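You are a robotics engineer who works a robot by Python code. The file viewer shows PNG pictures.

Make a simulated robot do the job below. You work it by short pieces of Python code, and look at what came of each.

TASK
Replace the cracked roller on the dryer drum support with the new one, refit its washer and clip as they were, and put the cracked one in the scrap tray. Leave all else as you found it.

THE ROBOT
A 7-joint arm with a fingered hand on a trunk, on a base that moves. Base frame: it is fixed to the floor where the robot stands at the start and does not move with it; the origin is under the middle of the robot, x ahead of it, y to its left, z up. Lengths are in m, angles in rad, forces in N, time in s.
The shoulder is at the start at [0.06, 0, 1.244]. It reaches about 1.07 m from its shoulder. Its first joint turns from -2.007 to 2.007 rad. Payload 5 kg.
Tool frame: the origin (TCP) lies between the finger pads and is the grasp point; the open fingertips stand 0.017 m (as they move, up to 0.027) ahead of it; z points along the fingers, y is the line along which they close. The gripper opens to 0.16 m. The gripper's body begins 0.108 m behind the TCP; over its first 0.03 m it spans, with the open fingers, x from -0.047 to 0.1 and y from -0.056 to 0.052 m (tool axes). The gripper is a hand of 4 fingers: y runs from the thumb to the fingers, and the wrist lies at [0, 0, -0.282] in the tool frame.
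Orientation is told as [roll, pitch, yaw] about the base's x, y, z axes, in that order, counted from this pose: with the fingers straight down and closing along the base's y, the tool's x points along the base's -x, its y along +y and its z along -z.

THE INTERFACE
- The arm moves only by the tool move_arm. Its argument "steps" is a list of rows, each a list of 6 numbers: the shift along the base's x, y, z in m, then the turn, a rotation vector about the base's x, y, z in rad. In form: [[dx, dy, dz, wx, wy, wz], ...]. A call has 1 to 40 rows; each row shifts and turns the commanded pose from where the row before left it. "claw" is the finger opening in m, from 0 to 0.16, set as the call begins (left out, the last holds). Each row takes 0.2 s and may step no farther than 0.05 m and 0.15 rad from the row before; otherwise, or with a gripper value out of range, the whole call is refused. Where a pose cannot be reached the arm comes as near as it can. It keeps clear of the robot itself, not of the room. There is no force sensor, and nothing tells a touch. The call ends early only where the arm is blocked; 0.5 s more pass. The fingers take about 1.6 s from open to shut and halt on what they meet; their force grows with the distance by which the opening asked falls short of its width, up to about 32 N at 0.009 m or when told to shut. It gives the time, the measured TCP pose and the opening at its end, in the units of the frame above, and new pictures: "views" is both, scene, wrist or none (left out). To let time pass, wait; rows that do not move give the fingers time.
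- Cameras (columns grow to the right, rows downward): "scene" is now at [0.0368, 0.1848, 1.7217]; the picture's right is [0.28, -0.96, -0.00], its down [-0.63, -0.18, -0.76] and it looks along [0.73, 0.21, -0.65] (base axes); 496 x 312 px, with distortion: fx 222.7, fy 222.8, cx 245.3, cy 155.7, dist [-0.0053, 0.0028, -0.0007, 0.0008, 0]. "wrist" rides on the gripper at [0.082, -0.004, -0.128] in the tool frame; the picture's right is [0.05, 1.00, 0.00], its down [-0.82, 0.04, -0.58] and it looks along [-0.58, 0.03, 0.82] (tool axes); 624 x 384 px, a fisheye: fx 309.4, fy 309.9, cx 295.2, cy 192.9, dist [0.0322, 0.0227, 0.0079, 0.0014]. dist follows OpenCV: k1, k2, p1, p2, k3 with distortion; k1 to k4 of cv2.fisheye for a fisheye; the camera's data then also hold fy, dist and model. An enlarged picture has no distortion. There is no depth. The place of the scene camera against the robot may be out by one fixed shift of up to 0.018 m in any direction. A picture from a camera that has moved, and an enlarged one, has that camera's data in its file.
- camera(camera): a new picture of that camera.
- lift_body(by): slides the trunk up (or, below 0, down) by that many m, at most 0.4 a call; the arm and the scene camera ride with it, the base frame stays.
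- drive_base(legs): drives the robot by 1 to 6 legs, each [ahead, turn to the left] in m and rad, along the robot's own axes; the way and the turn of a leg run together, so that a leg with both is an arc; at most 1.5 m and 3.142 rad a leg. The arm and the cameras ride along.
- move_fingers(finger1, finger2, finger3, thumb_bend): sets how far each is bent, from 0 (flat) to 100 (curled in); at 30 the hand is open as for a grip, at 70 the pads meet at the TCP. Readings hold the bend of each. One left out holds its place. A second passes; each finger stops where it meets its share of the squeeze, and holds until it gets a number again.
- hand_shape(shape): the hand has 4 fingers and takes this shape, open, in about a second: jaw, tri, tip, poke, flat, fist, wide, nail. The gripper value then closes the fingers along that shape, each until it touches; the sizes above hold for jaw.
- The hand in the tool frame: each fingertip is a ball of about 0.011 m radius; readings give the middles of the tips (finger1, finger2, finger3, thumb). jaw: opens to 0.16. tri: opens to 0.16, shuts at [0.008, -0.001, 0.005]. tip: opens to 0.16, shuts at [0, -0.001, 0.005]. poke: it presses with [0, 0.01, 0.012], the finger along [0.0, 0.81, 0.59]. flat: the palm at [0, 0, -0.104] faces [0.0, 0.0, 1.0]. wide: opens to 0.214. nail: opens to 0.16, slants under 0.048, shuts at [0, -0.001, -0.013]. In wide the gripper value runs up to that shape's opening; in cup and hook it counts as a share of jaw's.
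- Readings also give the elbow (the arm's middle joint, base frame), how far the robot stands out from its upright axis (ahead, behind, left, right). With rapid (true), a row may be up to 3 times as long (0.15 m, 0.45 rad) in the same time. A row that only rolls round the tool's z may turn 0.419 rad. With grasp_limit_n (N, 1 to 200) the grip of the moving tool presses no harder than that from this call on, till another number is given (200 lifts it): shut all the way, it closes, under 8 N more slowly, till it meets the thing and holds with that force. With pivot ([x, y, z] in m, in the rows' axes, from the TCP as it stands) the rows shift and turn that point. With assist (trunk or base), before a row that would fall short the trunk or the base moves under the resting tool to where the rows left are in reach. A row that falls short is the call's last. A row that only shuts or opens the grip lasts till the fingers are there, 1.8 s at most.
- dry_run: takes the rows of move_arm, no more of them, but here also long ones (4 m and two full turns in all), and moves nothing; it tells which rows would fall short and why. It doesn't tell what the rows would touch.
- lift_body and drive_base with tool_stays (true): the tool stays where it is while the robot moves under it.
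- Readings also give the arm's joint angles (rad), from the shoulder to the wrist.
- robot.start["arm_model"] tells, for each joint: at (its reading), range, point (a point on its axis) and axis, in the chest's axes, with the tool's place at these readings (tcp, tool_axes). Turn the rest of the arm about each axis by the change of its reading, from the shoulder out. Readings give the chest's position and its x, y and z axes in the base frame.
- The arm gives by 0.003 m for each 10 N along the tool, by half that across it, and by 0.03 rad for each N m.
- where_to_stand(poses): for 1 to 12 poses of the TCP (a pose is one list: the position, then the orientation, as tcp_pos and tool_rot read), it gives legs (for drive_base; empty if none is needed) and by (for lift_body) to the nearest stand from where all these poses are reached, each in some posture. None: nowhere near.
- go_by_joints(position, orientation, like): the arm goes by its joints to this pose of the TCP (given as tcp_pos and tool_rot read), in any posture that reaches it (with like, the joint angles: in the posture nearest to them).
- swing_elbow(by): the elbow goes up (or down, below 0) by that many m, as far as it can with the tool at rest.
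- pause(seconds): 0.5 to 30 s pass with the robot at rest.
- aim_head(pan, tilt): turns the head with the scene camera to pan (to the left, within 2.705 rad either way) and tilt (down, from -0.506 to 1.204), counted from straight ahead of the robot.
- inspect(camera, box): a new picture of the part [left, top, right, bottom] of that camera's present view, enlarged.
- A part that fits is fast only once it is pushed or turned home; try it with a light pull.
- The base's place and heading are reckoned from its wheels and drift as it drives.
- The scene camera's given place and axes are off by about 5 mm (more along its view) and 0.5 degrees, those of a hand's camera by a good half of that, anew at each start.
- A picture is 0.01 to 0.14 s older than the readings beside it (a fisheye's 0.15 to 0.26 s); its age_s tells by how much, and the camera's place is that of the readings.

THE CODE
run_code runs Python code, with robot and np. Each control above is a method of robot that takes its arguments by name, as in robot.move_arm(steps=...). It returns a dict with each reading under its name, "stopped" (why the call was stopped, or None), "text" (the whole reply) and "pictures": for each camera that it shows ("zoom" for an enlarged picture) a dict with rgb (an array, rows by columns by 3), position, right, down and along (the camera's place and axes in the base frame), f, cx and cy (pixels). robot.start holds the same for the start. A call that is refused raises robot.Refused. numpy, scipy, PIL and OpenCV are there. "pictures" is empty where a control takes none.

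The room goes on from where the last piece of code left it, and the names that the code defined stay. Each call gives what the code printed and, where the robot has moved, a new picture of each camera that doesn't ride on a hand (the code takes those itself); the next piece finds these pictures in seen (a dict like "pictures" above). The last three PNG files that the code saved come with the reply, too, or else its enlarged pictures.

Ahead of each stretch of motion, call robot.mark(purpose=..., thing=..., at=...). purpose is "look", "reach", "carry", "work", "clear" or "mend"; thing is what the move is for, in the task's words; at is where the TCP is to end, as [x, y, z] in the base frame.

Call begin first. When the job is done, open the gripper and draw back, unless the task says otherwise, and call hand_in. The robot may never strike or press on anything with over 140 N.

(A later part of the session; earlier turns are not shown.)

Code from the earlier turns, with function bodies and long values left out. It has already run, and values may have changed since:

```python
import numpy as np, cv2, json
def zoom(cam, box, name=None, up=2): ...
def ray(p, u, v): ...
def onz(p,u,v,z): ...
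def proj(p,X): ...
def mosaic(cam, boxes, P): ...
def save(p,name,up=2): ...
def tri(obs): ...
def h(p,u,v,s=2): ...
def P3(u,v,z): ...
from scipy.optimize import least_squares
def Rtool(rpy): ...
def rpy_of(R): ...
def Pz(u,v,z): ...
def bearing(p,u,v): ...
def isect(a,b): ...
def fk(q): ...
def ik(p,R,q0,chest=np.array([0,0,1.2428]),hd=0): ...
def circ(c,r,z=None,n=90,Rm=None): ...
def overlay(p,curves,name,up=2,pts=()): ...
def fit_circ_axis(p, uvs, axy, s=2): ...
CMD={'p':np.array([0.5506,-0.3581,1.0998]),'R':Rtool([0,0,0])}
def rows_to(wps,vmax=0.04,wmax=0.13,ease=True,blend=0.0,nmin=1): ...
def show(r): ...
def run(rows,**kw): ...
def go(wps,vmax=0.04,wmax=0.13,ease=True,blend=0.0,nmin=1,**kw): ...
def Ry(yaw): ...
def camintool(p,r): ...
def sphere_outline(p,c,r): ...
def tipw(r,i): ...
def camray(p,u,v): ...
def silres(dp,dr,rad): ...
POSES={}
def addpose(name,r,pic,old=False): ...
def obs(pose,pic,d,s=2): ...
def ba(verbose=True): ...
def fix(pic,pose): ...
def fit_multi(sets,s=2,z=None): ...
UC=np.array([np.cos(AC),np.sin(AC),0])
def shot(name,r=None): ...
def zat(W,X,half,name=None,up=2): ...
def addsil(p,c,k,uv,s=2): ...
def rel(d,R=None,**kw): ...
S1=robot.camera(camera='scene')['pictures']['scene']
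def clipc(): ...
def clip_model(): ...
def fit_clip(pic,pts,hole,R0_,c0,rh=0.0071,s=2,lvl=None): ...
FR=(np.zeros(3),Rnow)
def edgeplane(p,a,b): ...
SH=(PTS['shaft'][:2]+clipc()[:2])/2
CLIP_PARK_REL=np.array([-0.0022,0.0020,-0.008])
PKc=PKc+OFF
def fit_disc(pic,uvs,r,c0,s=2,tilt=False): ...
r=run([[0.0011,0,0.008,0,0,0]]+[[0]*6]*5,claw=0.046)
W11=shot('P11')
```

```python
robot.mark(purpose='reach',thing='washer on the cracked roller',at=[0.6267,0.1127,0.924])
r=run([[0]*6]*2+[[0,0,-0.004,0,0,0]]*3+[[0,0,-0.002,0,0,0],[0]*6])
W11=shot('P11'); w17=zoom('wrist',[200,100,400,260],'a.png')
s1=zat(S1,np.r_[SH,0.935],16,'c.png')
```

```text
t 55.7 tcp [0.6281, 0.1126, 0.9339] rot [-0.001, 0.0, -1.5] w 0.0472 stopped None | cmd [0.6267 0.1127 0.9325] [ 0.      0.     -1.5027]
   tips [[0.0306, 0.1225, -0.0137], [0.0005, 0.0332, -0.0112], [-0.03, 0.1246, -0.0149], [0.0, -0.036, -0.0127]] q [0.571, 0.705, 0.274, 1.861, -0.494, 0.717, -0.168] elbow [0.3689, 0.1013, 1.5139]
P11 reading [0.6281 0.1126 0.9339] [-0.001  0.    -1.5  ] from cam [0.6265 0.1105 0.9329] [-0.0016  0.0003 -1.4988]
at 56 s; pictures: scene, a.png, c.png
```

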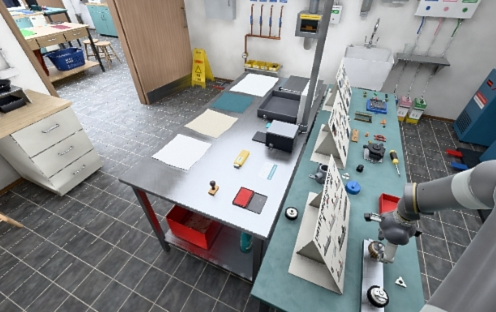

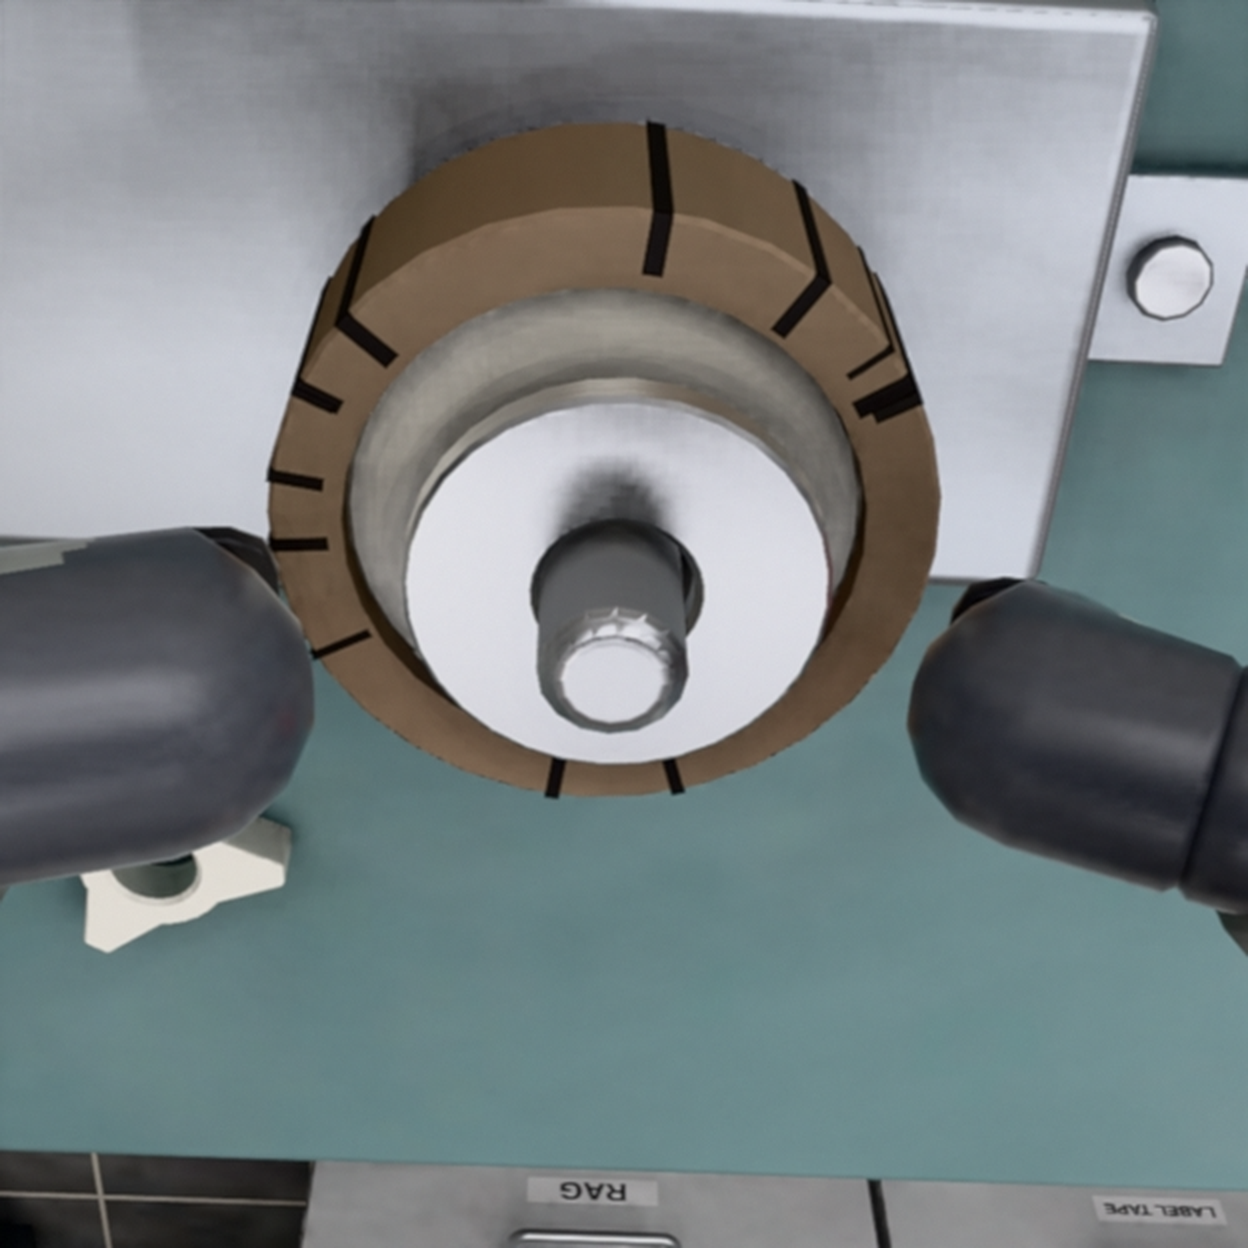

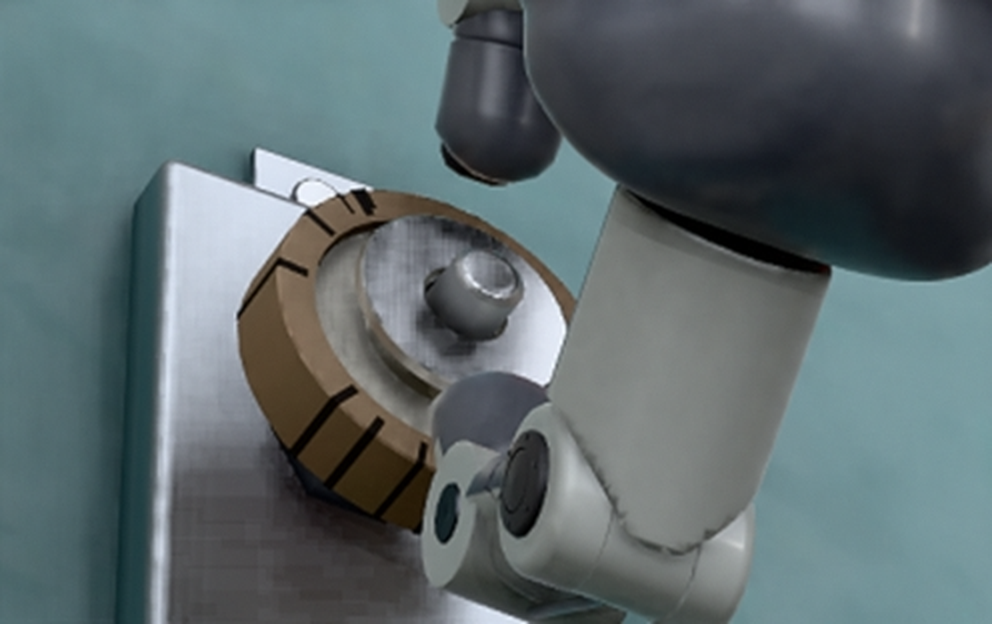

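```python
r=run([[0]*6,[0,0.0003,-0.004,0,0,0],[0,0,-0.003,0,0,0],[0,0,-0.0018,0,0,0],[0]*6],claw=0.041)
w17=zoom('wrist',[220,110,380,250],'b.png')
r=run([[0]*6],claw=0.0,grasp_limit_n=5)
W11=shot('P11'); w18=zoom('wrist',[220,110,380,250],'a.png')
s1=zat(S1,np.r_[SH,0.935],16,'c.png')
```

```text
t 57.5 tcp [0.6283, 0.1116, 0.9241] rot [-0.001, 0.0, -1.5] w 0.0409 stopped None | cmd [0.6267 0.113  0.9237] [ 0.      0.     -1.5027]
   tips [[0.0297, 0.1243, -0.0153], [-0.0004, 0.0311, -0.0116], [-0.03, 0.1246, -0.0149], [-0.0004, -0.0339, -0.0135]] q [0.565, 0.724, 0.269, 1.852, -0.496, 0.705, -0.161] elbow [0.3737, 0.1002, 1.5073]
t 58.8 tcp [0.6284, 0.1124, 0.9242] rot [-0.001, 0.0, -1.5] w 0.0295 stopped None | cmd [0.6267 0.113  0.9237] [ 0.      0.     -1.5027]
   tips [[0.0299, 0.1149, -0.0066], [0.0, 0.0235, -0.0137], [-0.0296, 0.1145, -0.0071], [0.0003, -0.0283, -0.0144]] q [0.565, 0.723, 0.269, 1.852, -0.496, 0.707, -0.162] elbow [0.3737, 0.1002, 1.5073]
P11 reading [0.6284 0.1124 0.9242] [-0.001  0.    -1.5  ] from cam [0.6266 0.1104 0.9249] [-0.0019  0.001  -1.4979]
at 59 s; pictures: scene, b.png, a.png, c.png
```

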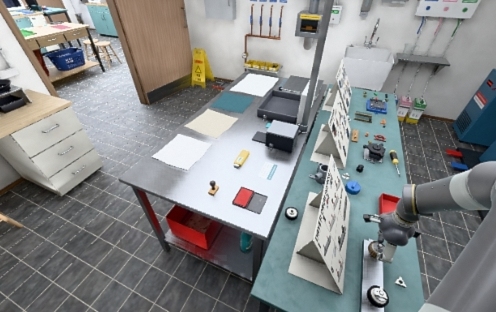

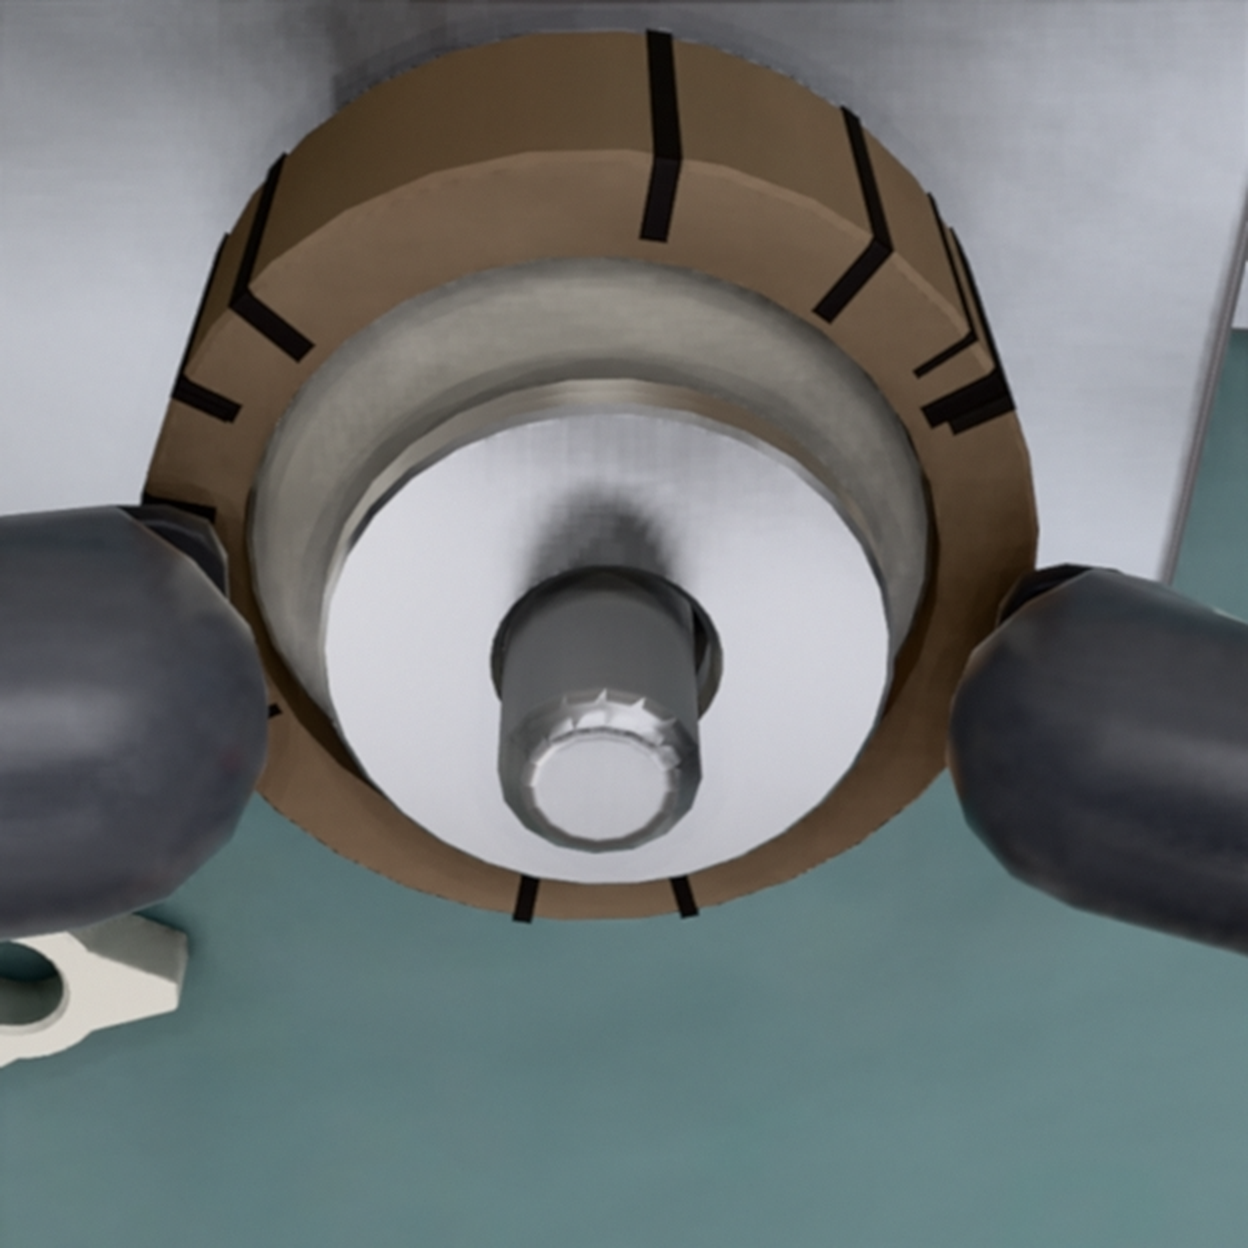

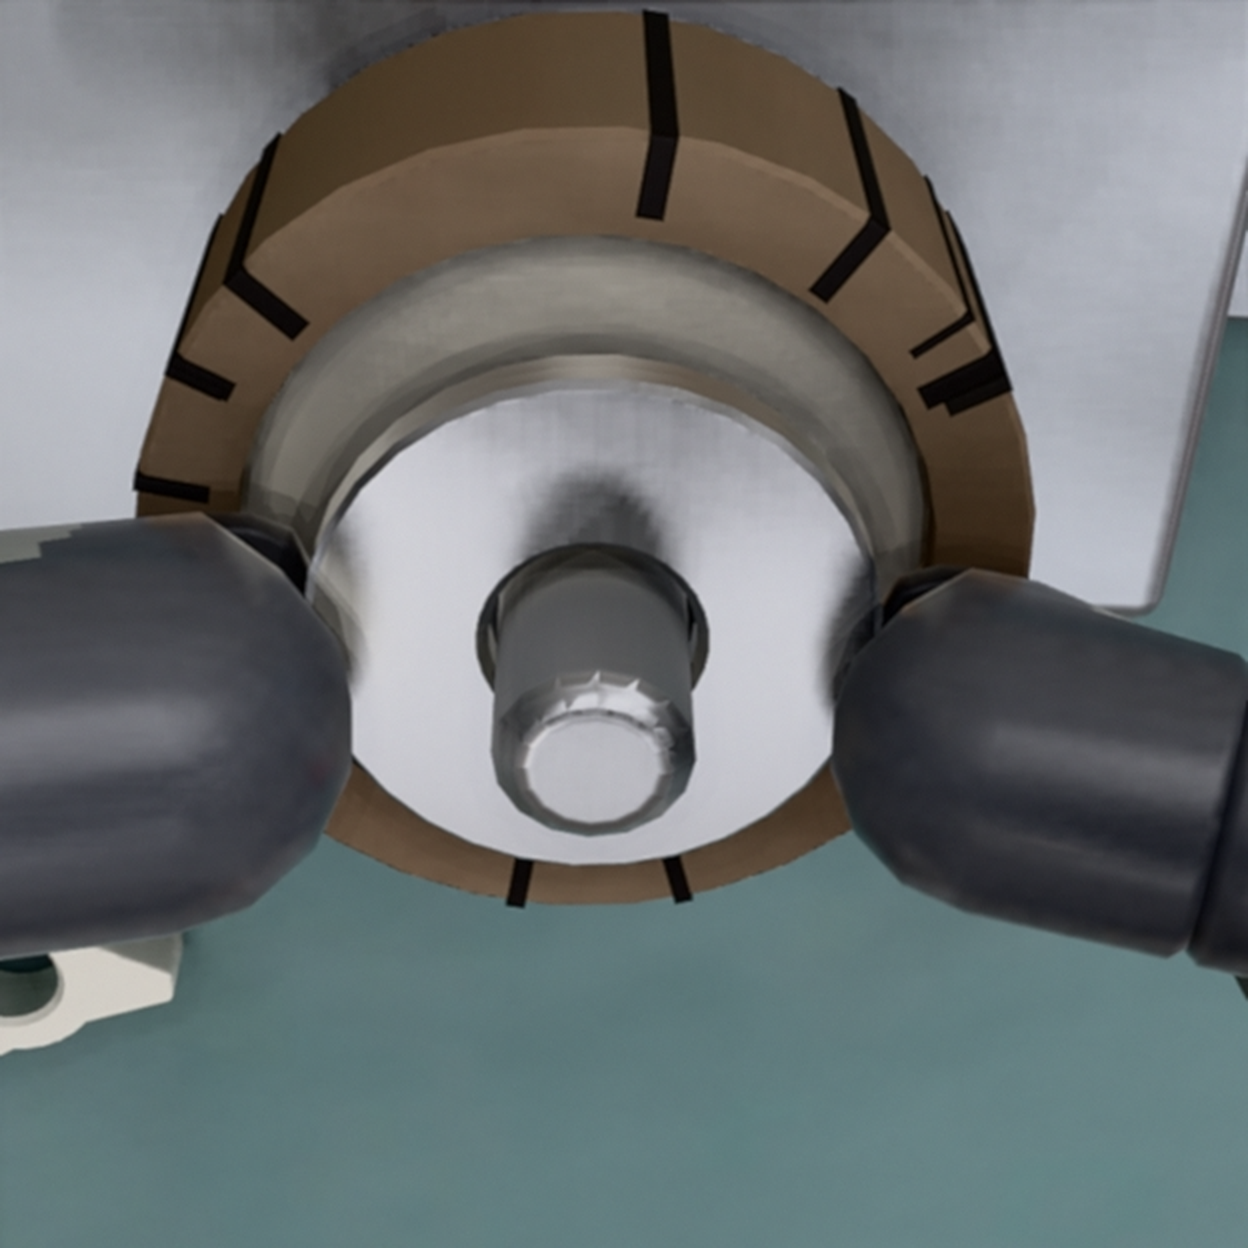

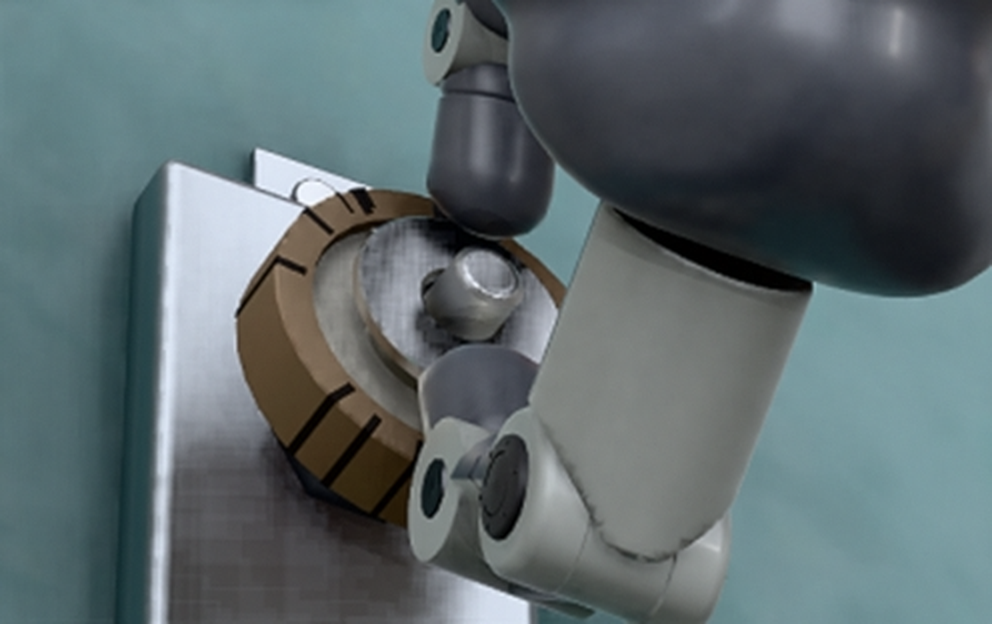

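```python
robot.mark(purpose='work',thing='lift the washer off the shaft',at=(CMD['p']+[0,0,0.03]).tolist())
r=run([[0,0,0.003,0,0,0],[0,0,0.005,0,0,0],[0,0,0.007,0,0,0],[0,0,0.008,0,0,0],[0,0,0.007,0,0,0]])
W12=shot('P12'); w19=zoom('wrist',[220,110,380,250],'a.png')
s1=zat(S1,np.r_[SH,0.945],16,'c.png')
```

```text
t 60.4 tcp [0.6275, 0.1122, 0.953] rot [0.001, 0.0, -1.5] w 0.026 stopped None | cmd [0.6267 0.113  0.9537] [ 0.      0.     -1.5027]
   tips [[0.0311, 0.1093, -0.0029], [-0.0002, 0.023, -0.0114], [-0.03, 0.1092, -0.0032], [0.0005, -0.0271, -0.0137]] q [0.578, 0.668, 0.284, 1.861, -0.487, 0.759, -0.195] elbow [0.3585, 0.1035, 1.5251]
P12 reading [0.6275 0.1122 0.953 ] [ 0.001  0.    -1.5  ] from cam [0.6261 0.1121 0.9513] [-0.0036  0.0013 -1.5002]
at 60 s; pictures: scene, a.png, c.png
```

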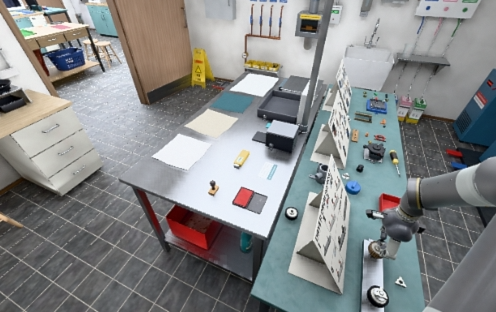

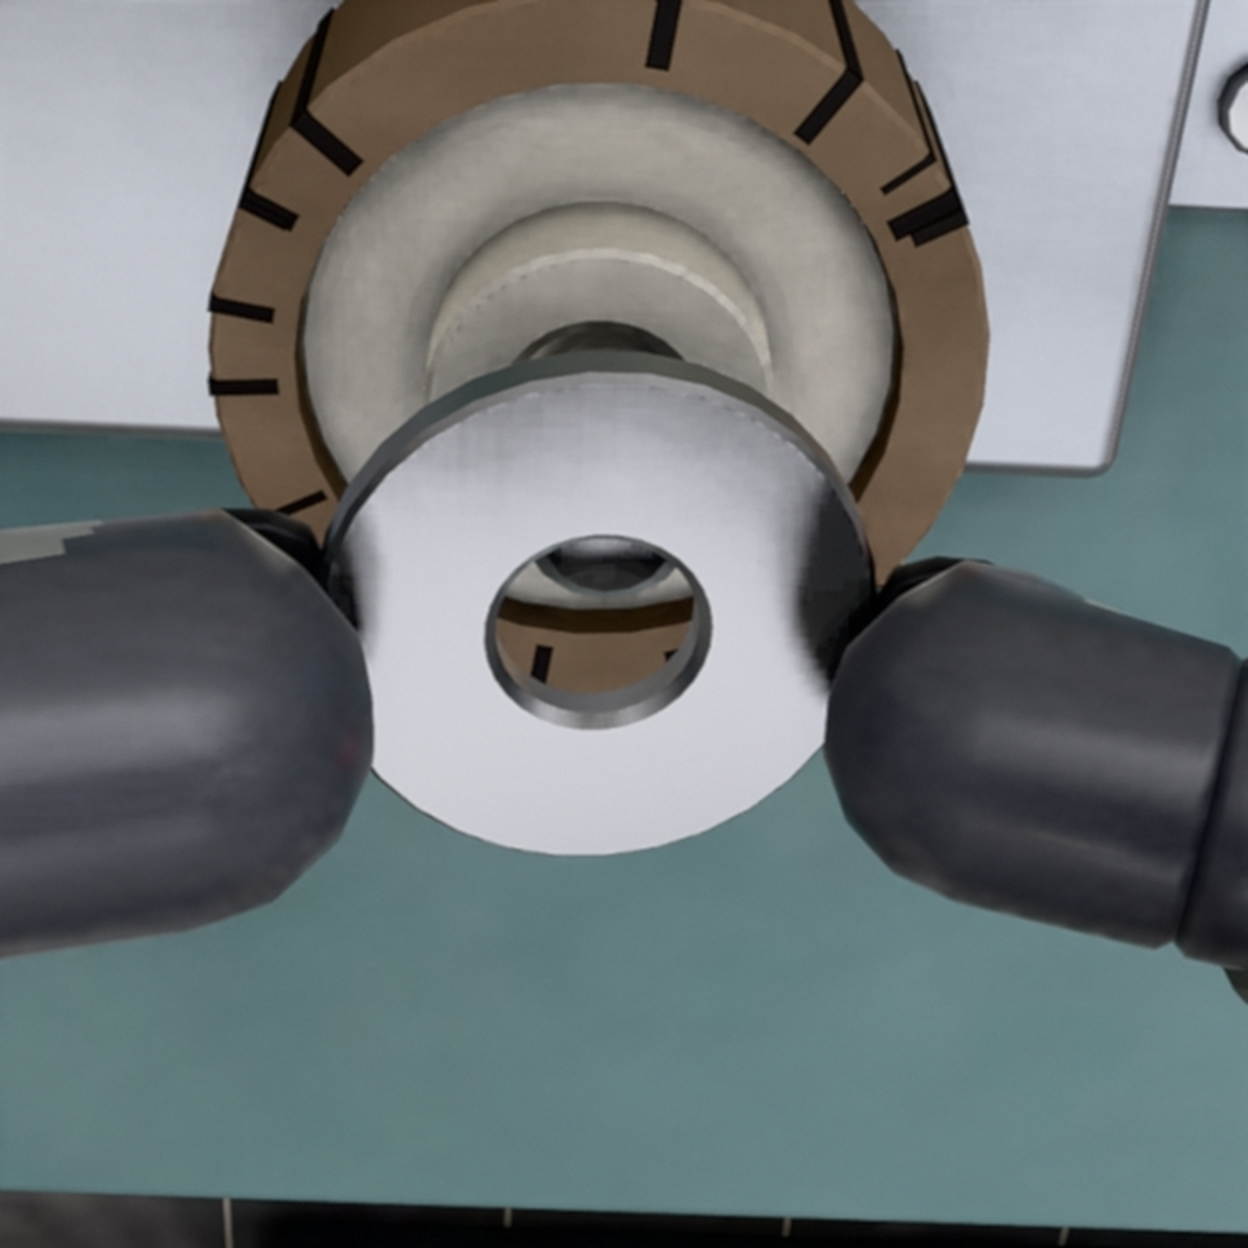

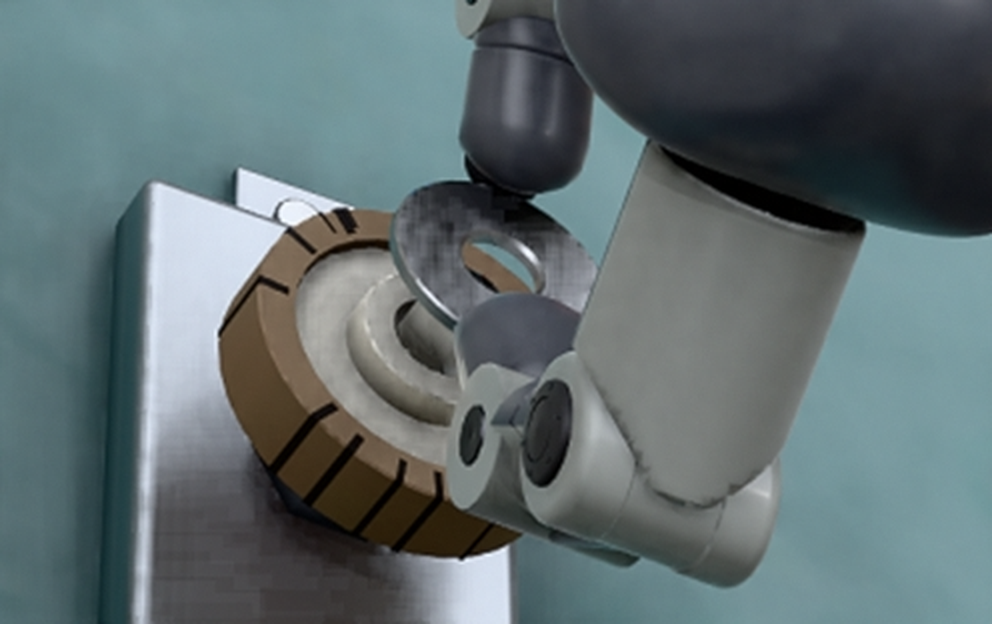

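```python
def fit_rings(pic,rings,c0,s=2,tilt=True):
    """rings: list of (uvs, radius, dz along the normal)"""
    def f(x):
        n=np.array([x[3],x[4],1.]); n/=np.linalg.norm(n); o=pic['position']; res=[]
        for uvs,r,dz in rings:
            c=x[:3]+n*dz
            for u,v in uvs:
                d=ray(*h(pic,u,v,s)); t=((c-o)@n)/(d@n); res.append(np.linalg.norm(o+t*d-c)-r)
        return np.r_[np.array(res)*1000,x[3:]*(0.05 if tilt else 1000)]
    q=least_squares(f,np.r_[c0,0,0],x_scale=[1e-3]*3+[1e-2]*2); return q.x[:3]*1000,np.degrees(q.x[3:]),round(np.abs(q.fun).max(),2)
print('on hub',fit_rings(fix(w18,FR),[([(330,545),(440,430),(595,390),(760,432),(860,535),(780,800),(590,864),(400,802)],0.0176,0),([(476,640),(595,543),(709,640)],0.0073,0)],[0,0,0.005]))
print('held',fit_rings(fix(w19,FR),[([(345,525),(440,428),(600,388),(760,432),(850,520),(770,797),(585,856),(420,808)],0.0176,0),([(485,630),(600,534),(713,632),(598,729)],0.0073,0)],[0,0,0.005]))
P18=(POSES['P11']['p'],POSES['P11']['R'])
print('parked clip tip A', onz(*h(fix(w18,P18),178,975),0.859), 'expected', PKc+CLIP_PARK_REL+0.0188*UC)
CP=np.array([0.5735,0.0150,0.859])
WP=CP+0.004*UC
robot.mark(purpose='carry',thing='washer, onto the parked clip',at=[WP[0],WP[1],0.859])
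r=go([([0.627,0.10,0.962],None),([WP[0],WP[1],0.962],None),([WP[0]+0.001,WP[1],0.882],None)],vmax=0.025,blend=0.04)
W13=shot('P13'); w20=zoom('wrist',[220,100,380,240],'a.png')
```

```text
on hub (array([-1.4638,  2.4005,  7.3226]), array([ 1.9448, -0.6399]), np.float64(0.15))
held (array([-1.1205,  0.933 ,  4.192 ]), array([2.349 , 0.5802]), np.float64(0.23))
parked clip tip A [0.5915 0.0184 0.859 ] expected [0.5913 0.0165 0.8588]
t 62.6 tcp [0.5799, 0.0165, 0.8817] rot [-0.001, 0.0, -1.5] w 0.026 stopped None | cmd [0.5785 0.0153 0.882 ] [ 0.      0.     -1.5027]
   tips [[0.0298, 0.1094, -0.0026], [-0.0002, 0.023, -0.0114], [-0.03, 0.1092, -0.0032], [0.0005, -0.0271, -0.0137]] q [0.731, 0.773, 0.218, 1.916, -0.473, 0.567, -0.304] elbow [0.3635, 0.049, 1.4926]
P13 reading [0.5799 0.0165 0.8817] [-0.001  0.    -1.5  ] from cam [0.579  0.0166 0.8819] [-0.0042  0.0004 -1.4981]
at 63 s; pictures: scene, a.png
```

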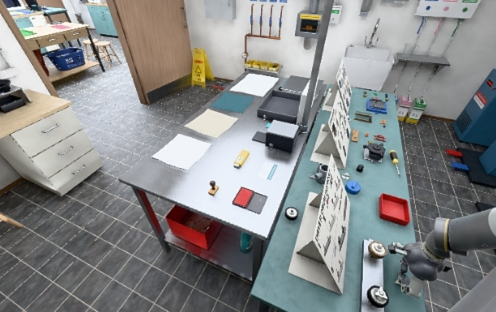

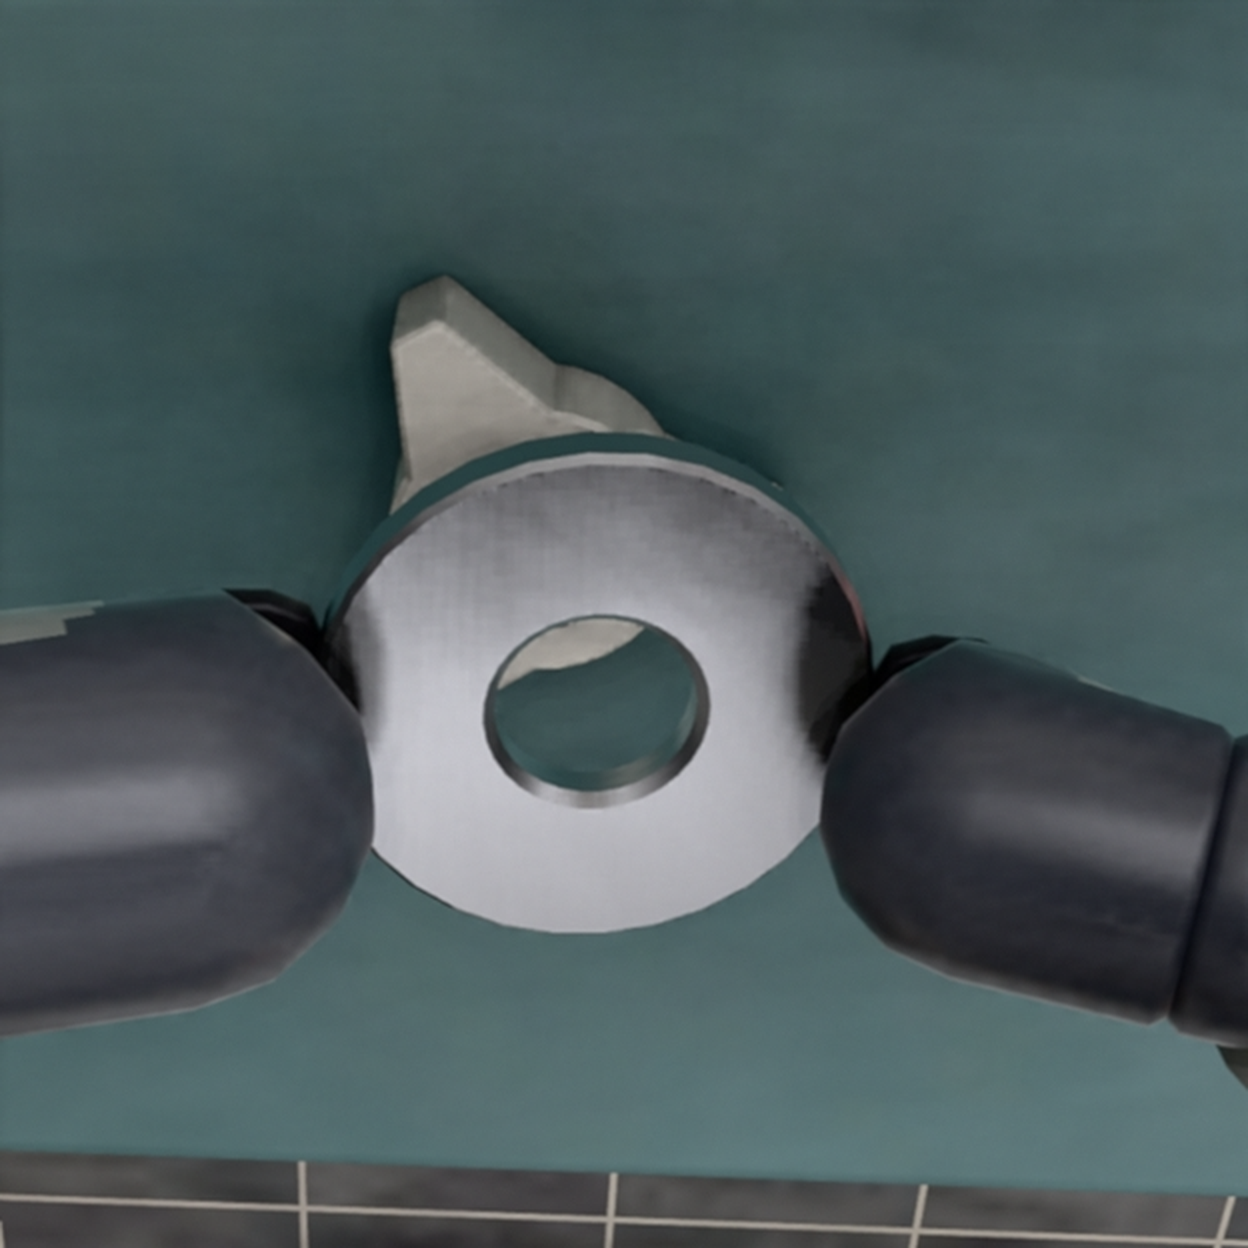

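```python
pf=fix(w20,FR); zc=0.859-0.8818
B=(onz(*h(pf,438,322),zc)+onz(*h(pf,392,347),zc))/2
a=np.radians(122.4); cc=B-0.0188*np.array([np.cos(a),np.sin(a),0]); print('clip centre from tcp',cc*1000)
d=cc[:2]+0.004*UC[:2]-np.array([-0.0011,0.0003]); print(d*1000)
rows=[[d[0]*.6,d[1]*.6,-0.008,0,0,0],[d[0]*.4,d[1]*.4,-0.008,0,0,0],[0,0,-0.004,0,0,0],[0,0,-0.0025,0,0,0]]
r=run(rows)
w21=zoom('wrist',[220,100,380,240],'b.png')
robot.mark(purpose='clear',thing='washer',at=(CMD['p']+[0,0,0.03]).tolist())
r=run([[0]*6],claw=0.046,grasp_limit_n=10)
PKw=CMD['p'].copy()
W14=shot('P14'); w22=zoom('wrist',[220,100,380,240],'a.png')
```

```text
clip centre from tcp [ -5.2727  -2.0669 -22.8   ]
[-0.1819 -2.0949]
t 63.7 tcp [0.5766, 0.0145, 0.8602] rot [-0.001, 0.0, -1.5] w 0.0261 stopped None | cmd [0.5783 0.0132 0.8595] [ 0.      0.     -1.5027]
   tips [[0.0298, 0.1094, -0.0026], [-0.0001, 0.0231, -0.0128], [-0.0299, 0.11, -0.004], [0.0, -0.0286, -0.0139]] q [0.723, 0.82, 0.201, 1.902, -0.473, 0.524, -0.288] elbow [0.3753, 0.0437, 1.4793]
t 65.3 tcp [0.5765, 0.0146, 0.8601] rot [-0.001, 0.0, -1.5] w 0.0474 stopped None | cmd [0.5783 0.0132 0.8595] [ 0.      0.     -1.5027]
   tips [[0.0304, 0.1236, -0.013], [0.0, 0.0334, -0.0105], [-0.0307, 0.1241, -0.0142], [0.001, -0.0361, -0.0143]] q [0.723, 0.82, 0.201, 1.904, -0.473, 0.524, -0.286] elbow [0.3753, 0.0437, 1.4793]
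P14 reading [0.5765 0.0146 0.8601] [-0.001  0.    -1.5  ] from cam [0.5782 0.0143 0.8598] [-0.0019 -0.0005 -1.4992]
at 65 s; pictures: scene, b.png, a.png
```

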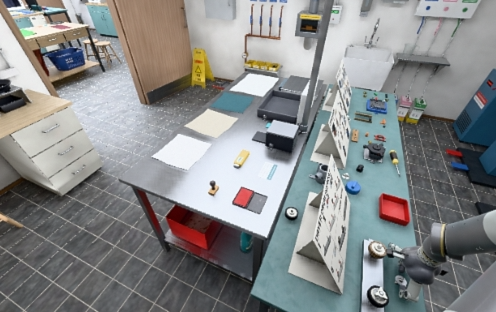

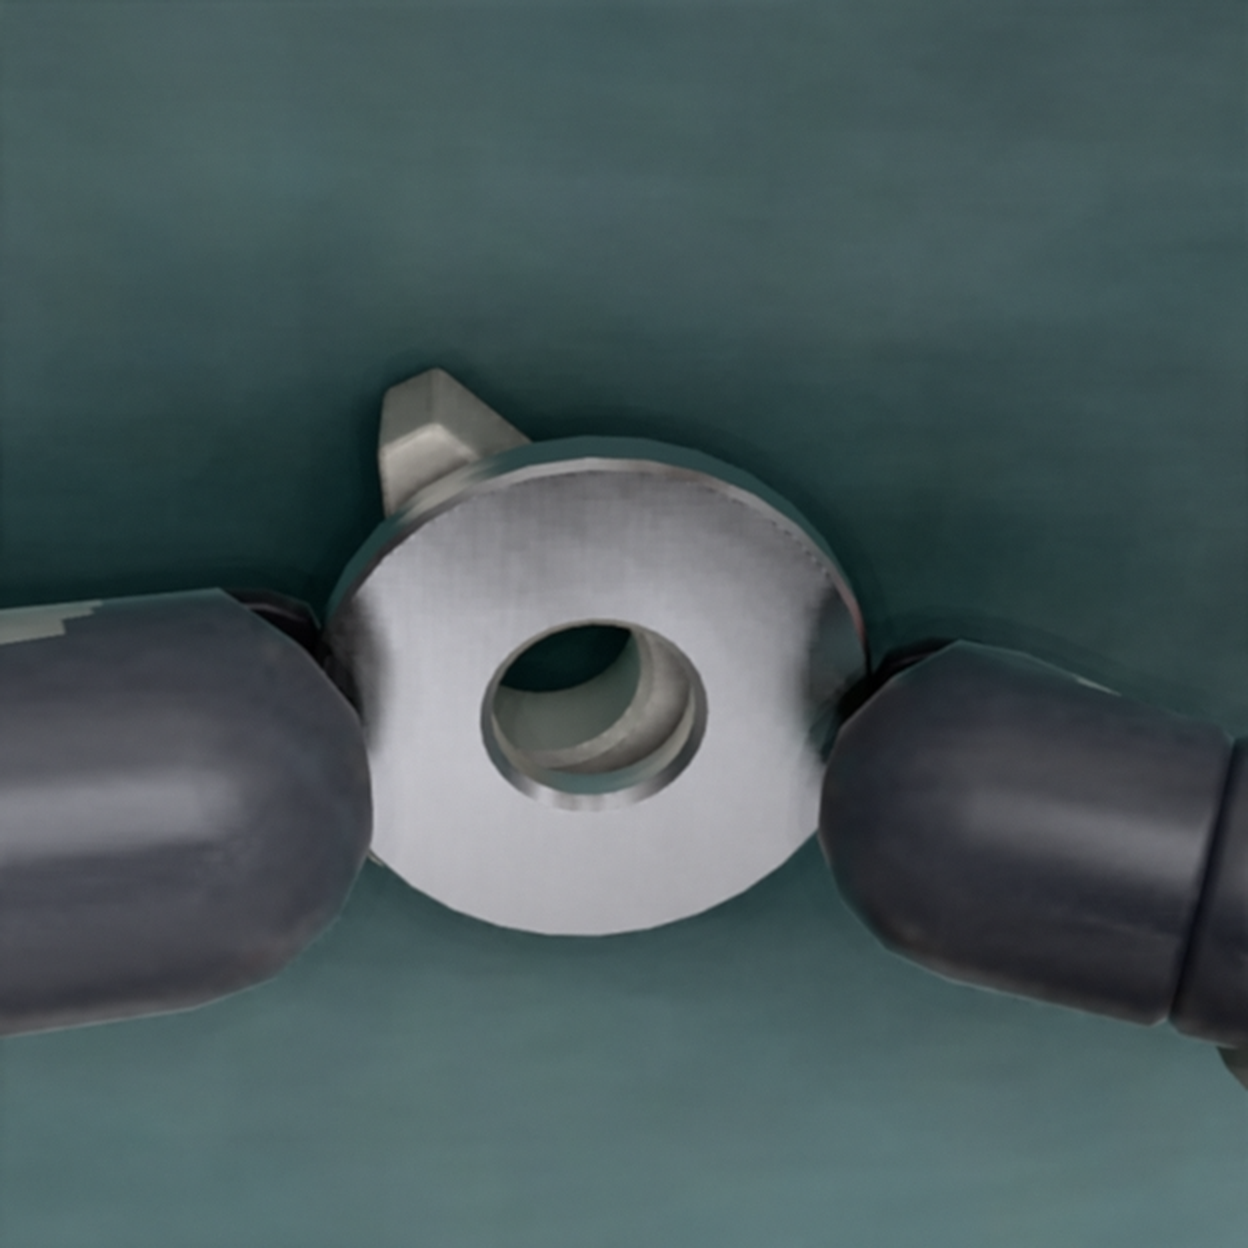

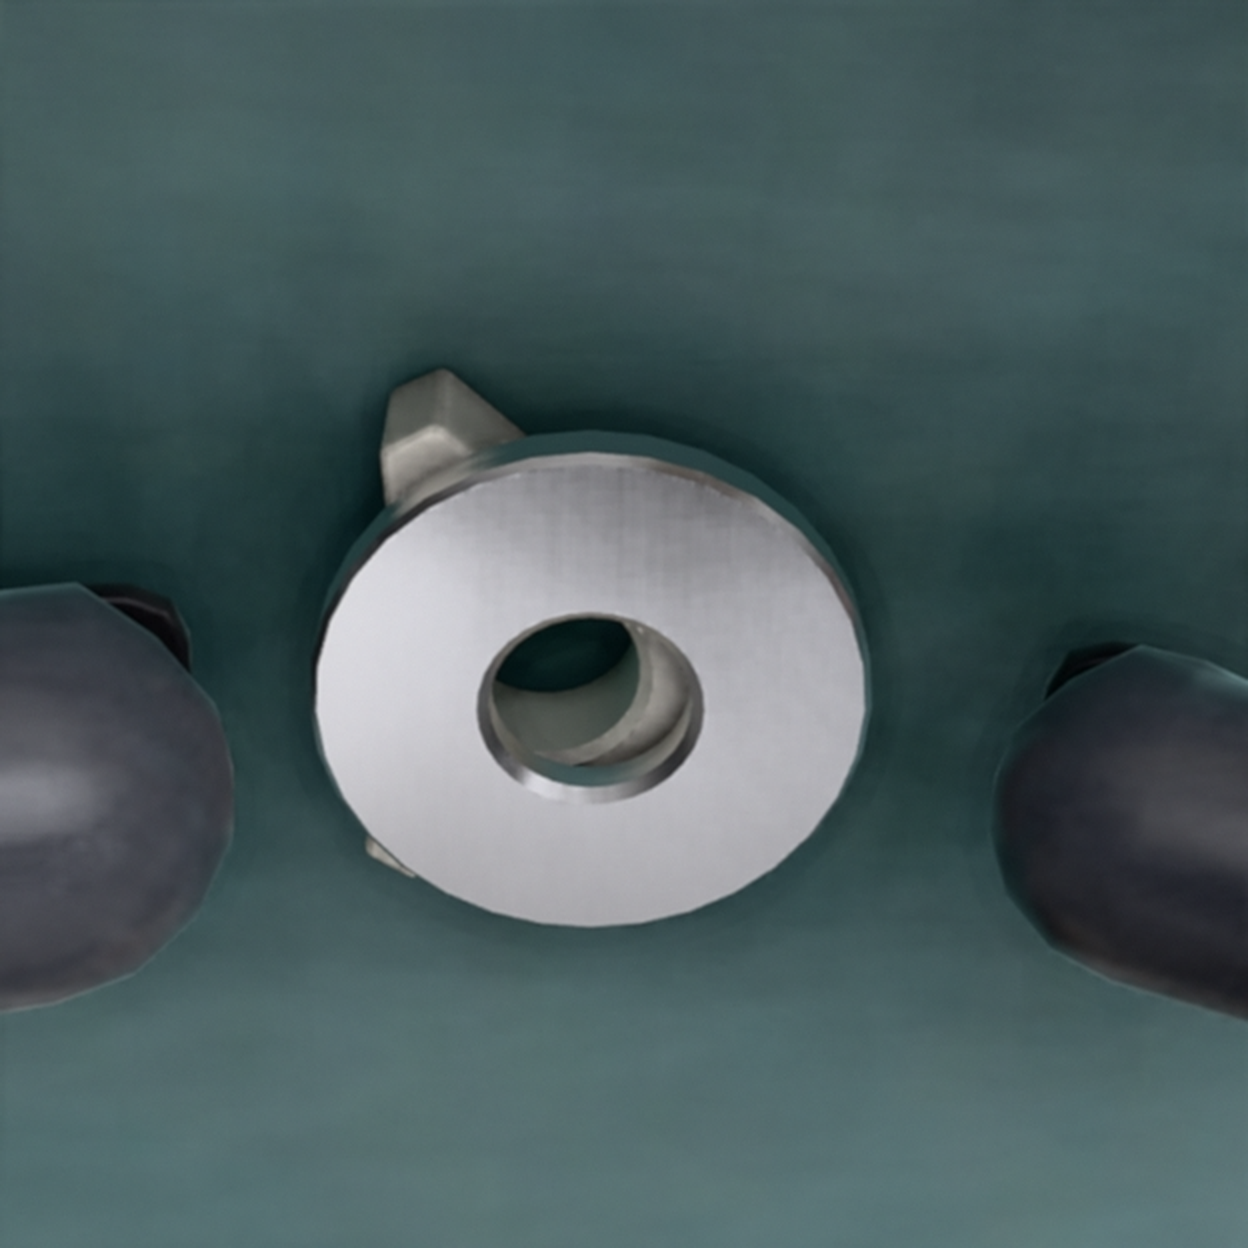

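```python
print('washer parked',fit_rings(fix(w22,FR),[([(318,690),(430,505),(595,466),(760,510),(864,700),(780,857),(590,927),(415,873)],0.0176,0),([(477,705),(592,611),(704,708),(590,803)],0.0073,0)],[0,0,0.005]))
GR=np.r_[SH,0.9195]+0.0005*UC
robot.mark(purpose='reach',thing='cracked roller',at=GR.tolist())
r=go([([0.58,0.02,0.975],None),(np.r_[GR[:2],0.972],None)],vmax=0.035,blend=0.04)
show(robot.hand_shape(shape='jaw'))
r=run([[0]*6]*2+rows_to([(GR,None)],vmax=0.016),claw=0.078,grasp_limit_n=15)
W15=shot('P15'); save(W15,'b.png'); w23=zoom('wrist',[190,90,410,270],'a.png')
```

```text
washer parked (array([-1.4717,  0.5601,  2.9006]), array([0.8288, 0.2559]), np.float64(0.22))
t 67.4 tcp [0.6272, 0.1155, 0.9718] rot [-0.001, -0.002, -1.5] w 0.0474 stopped None | cmd [0.6271 0.1127 0.972 ] [ 0.      0.     -1.5027]
   tips [[0.0297, 0.1236, -0.015], [0.0, 0.0334, -0.0105], [-0.0302, 0.1234, -0.0151], [0.001, -0.0361, -0.0143]] q [0.578, 0.634, 0.293, 1.859, -0.483, 0.803, -0.211] elbow [0.3507, 0.1061, 1.5332]
t 68.3 tcp [0.6275, 0.1156, 0.9715] rot [-0.001, 0.0, -1.5] w 0.1598 stopped None | cmd [0.6271 0.1127 0.972 ] [ 0.      0.     -1.5027]
   tips [[0.0304, 0.0923, 0.006], [0.0007, 0.09, 0.0052], [-0.0308, 0.0922, 0.0055], [-0.0001, -0.0919, 0.004]] q [0.578, 0.634, 0.293, 1.859, -0.482, 0.801, -0.211] elbow [0.3507, 0.1061, 1.5332]
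t 71.9 tcp [0.6279, 0.1127, 0.9185] rot [-0.001, 0.0, -1.5] w 0.078 stopped None | cmd [0.6271 0.1127 0.9195] [ 0.      0.     -1.5027]
   tips [[0.0306, 0.0489, 0.006], [-0.0012, 0.0494, 0.0063], [-0.0299, 0.049, 0.0064], [0.0, -0.051, 0.0038]] q [0.555, 0.733, 0.257, 1.852, -0.487, 0.693, -0.161] elbow [0.3768, 0.1025, 1.5035]
P15 reading [0.6279 0.1127 0.9185] [-0.001  0.    -1.5  ] from cam [0.6277 0.112  0.9188] [-0.0047  0.0017 -1.4985]
at 72 s; pictures: scene, b.png, a.png
```

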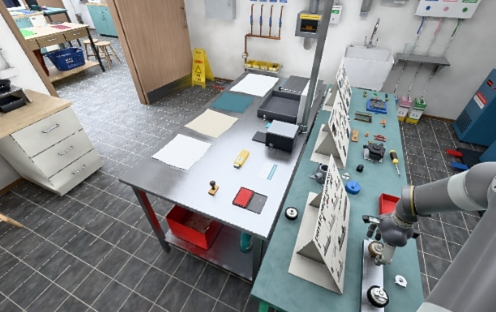

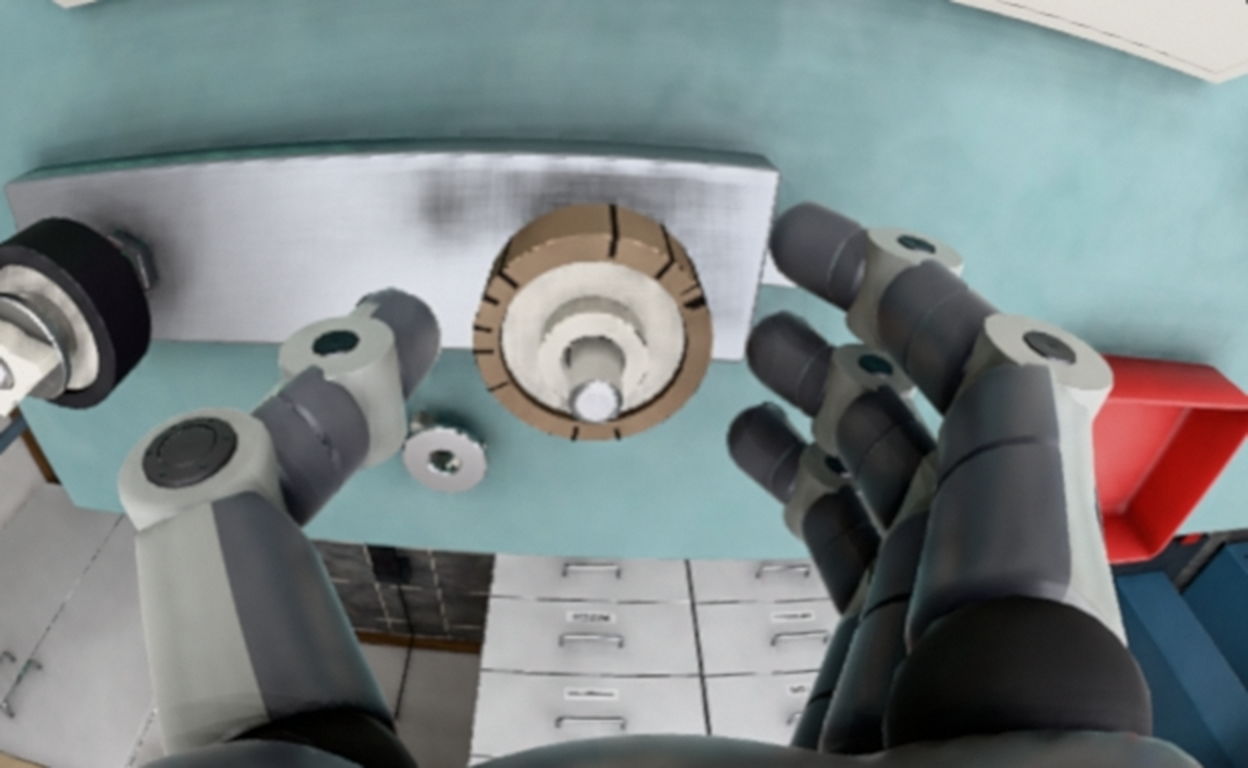

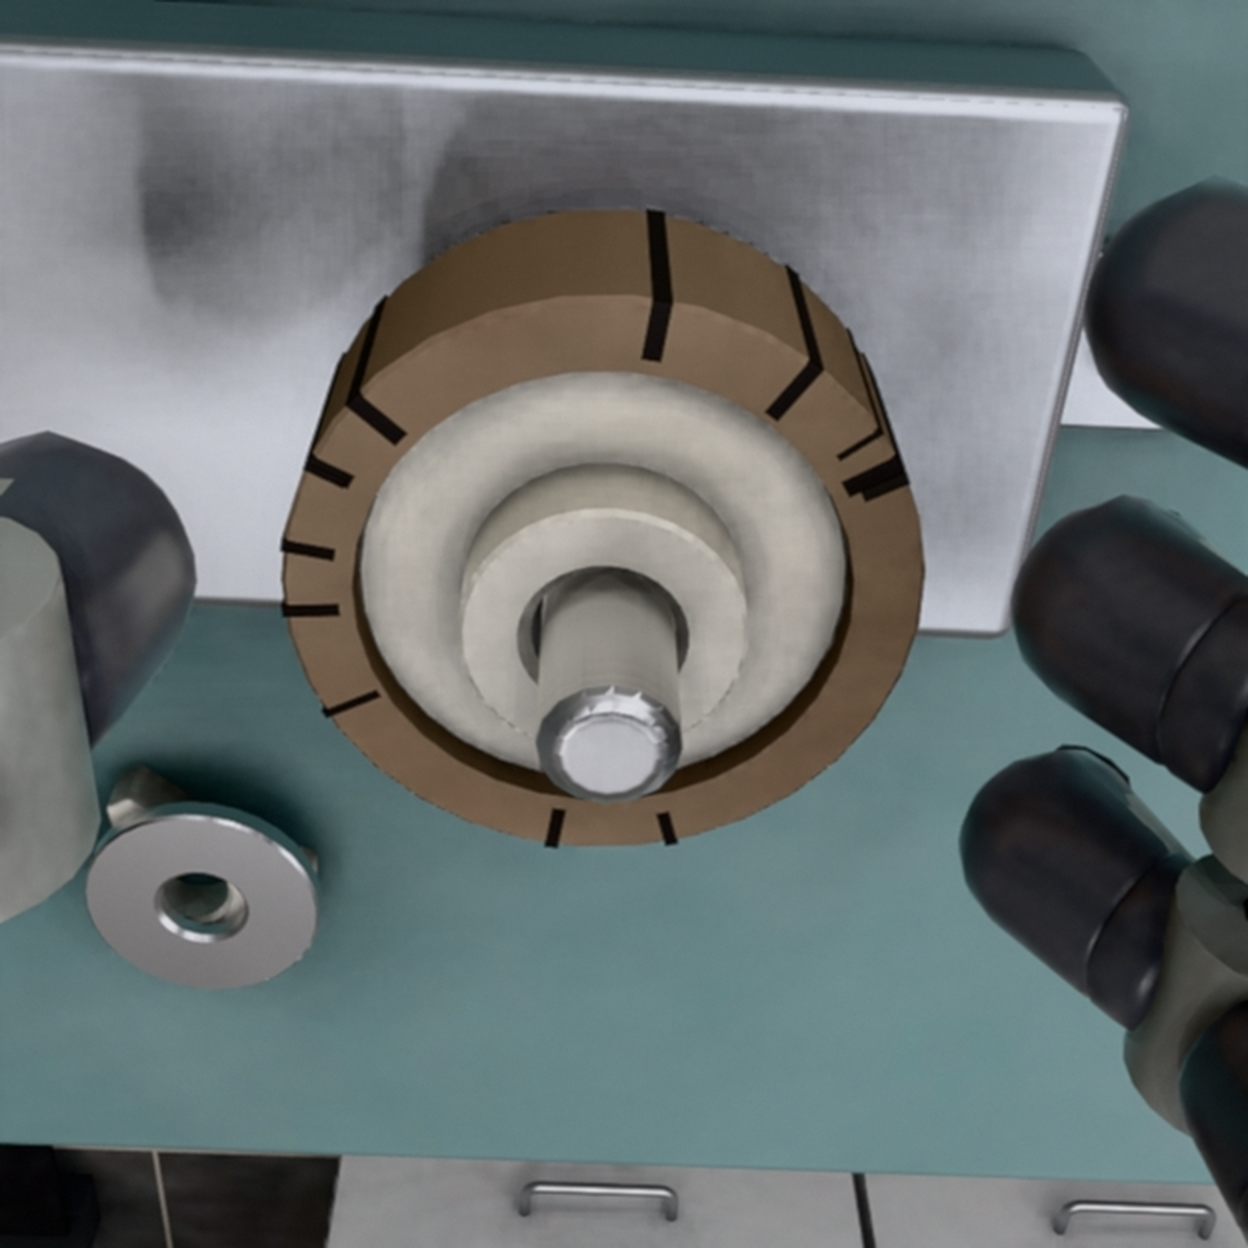

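```python
r=run([[0]*6],claw=0.0,grasp_limit_n=15)
W16=shot('P16'); w24=zoom('wrist',[190,90,410,270],'a.png')
```

```text
t 73.4 tcp [0.6277, 0.1125, 0.9181] rot [0.001, 0.0, -1.5] w 0.0524 stopped None | cmd [0.6271 0.1127 0.9195] [ 0.      0.     -1.5027]
   tips [[0.0297, 0.0314, 0.0062], [0.0006, 0.0379, 0.0064], [-0.0298, 0.0314, 0.006], [-0.0004, -0.0428, 0.0042]] q [0.555, 0.735, 0.257, 1.852, -0.487, 0.689, -0.159] elbow [0.376, 0.101, 1.5026]
P16 reading [0.6277 0.1125 0.9181] [ 0.001  0.    -1.5  ] from cam [0.6276 0.1117 0.9184] [-0.0033  0.0014 -1.4986]
at 73 s; pictures: scene, a.png
```

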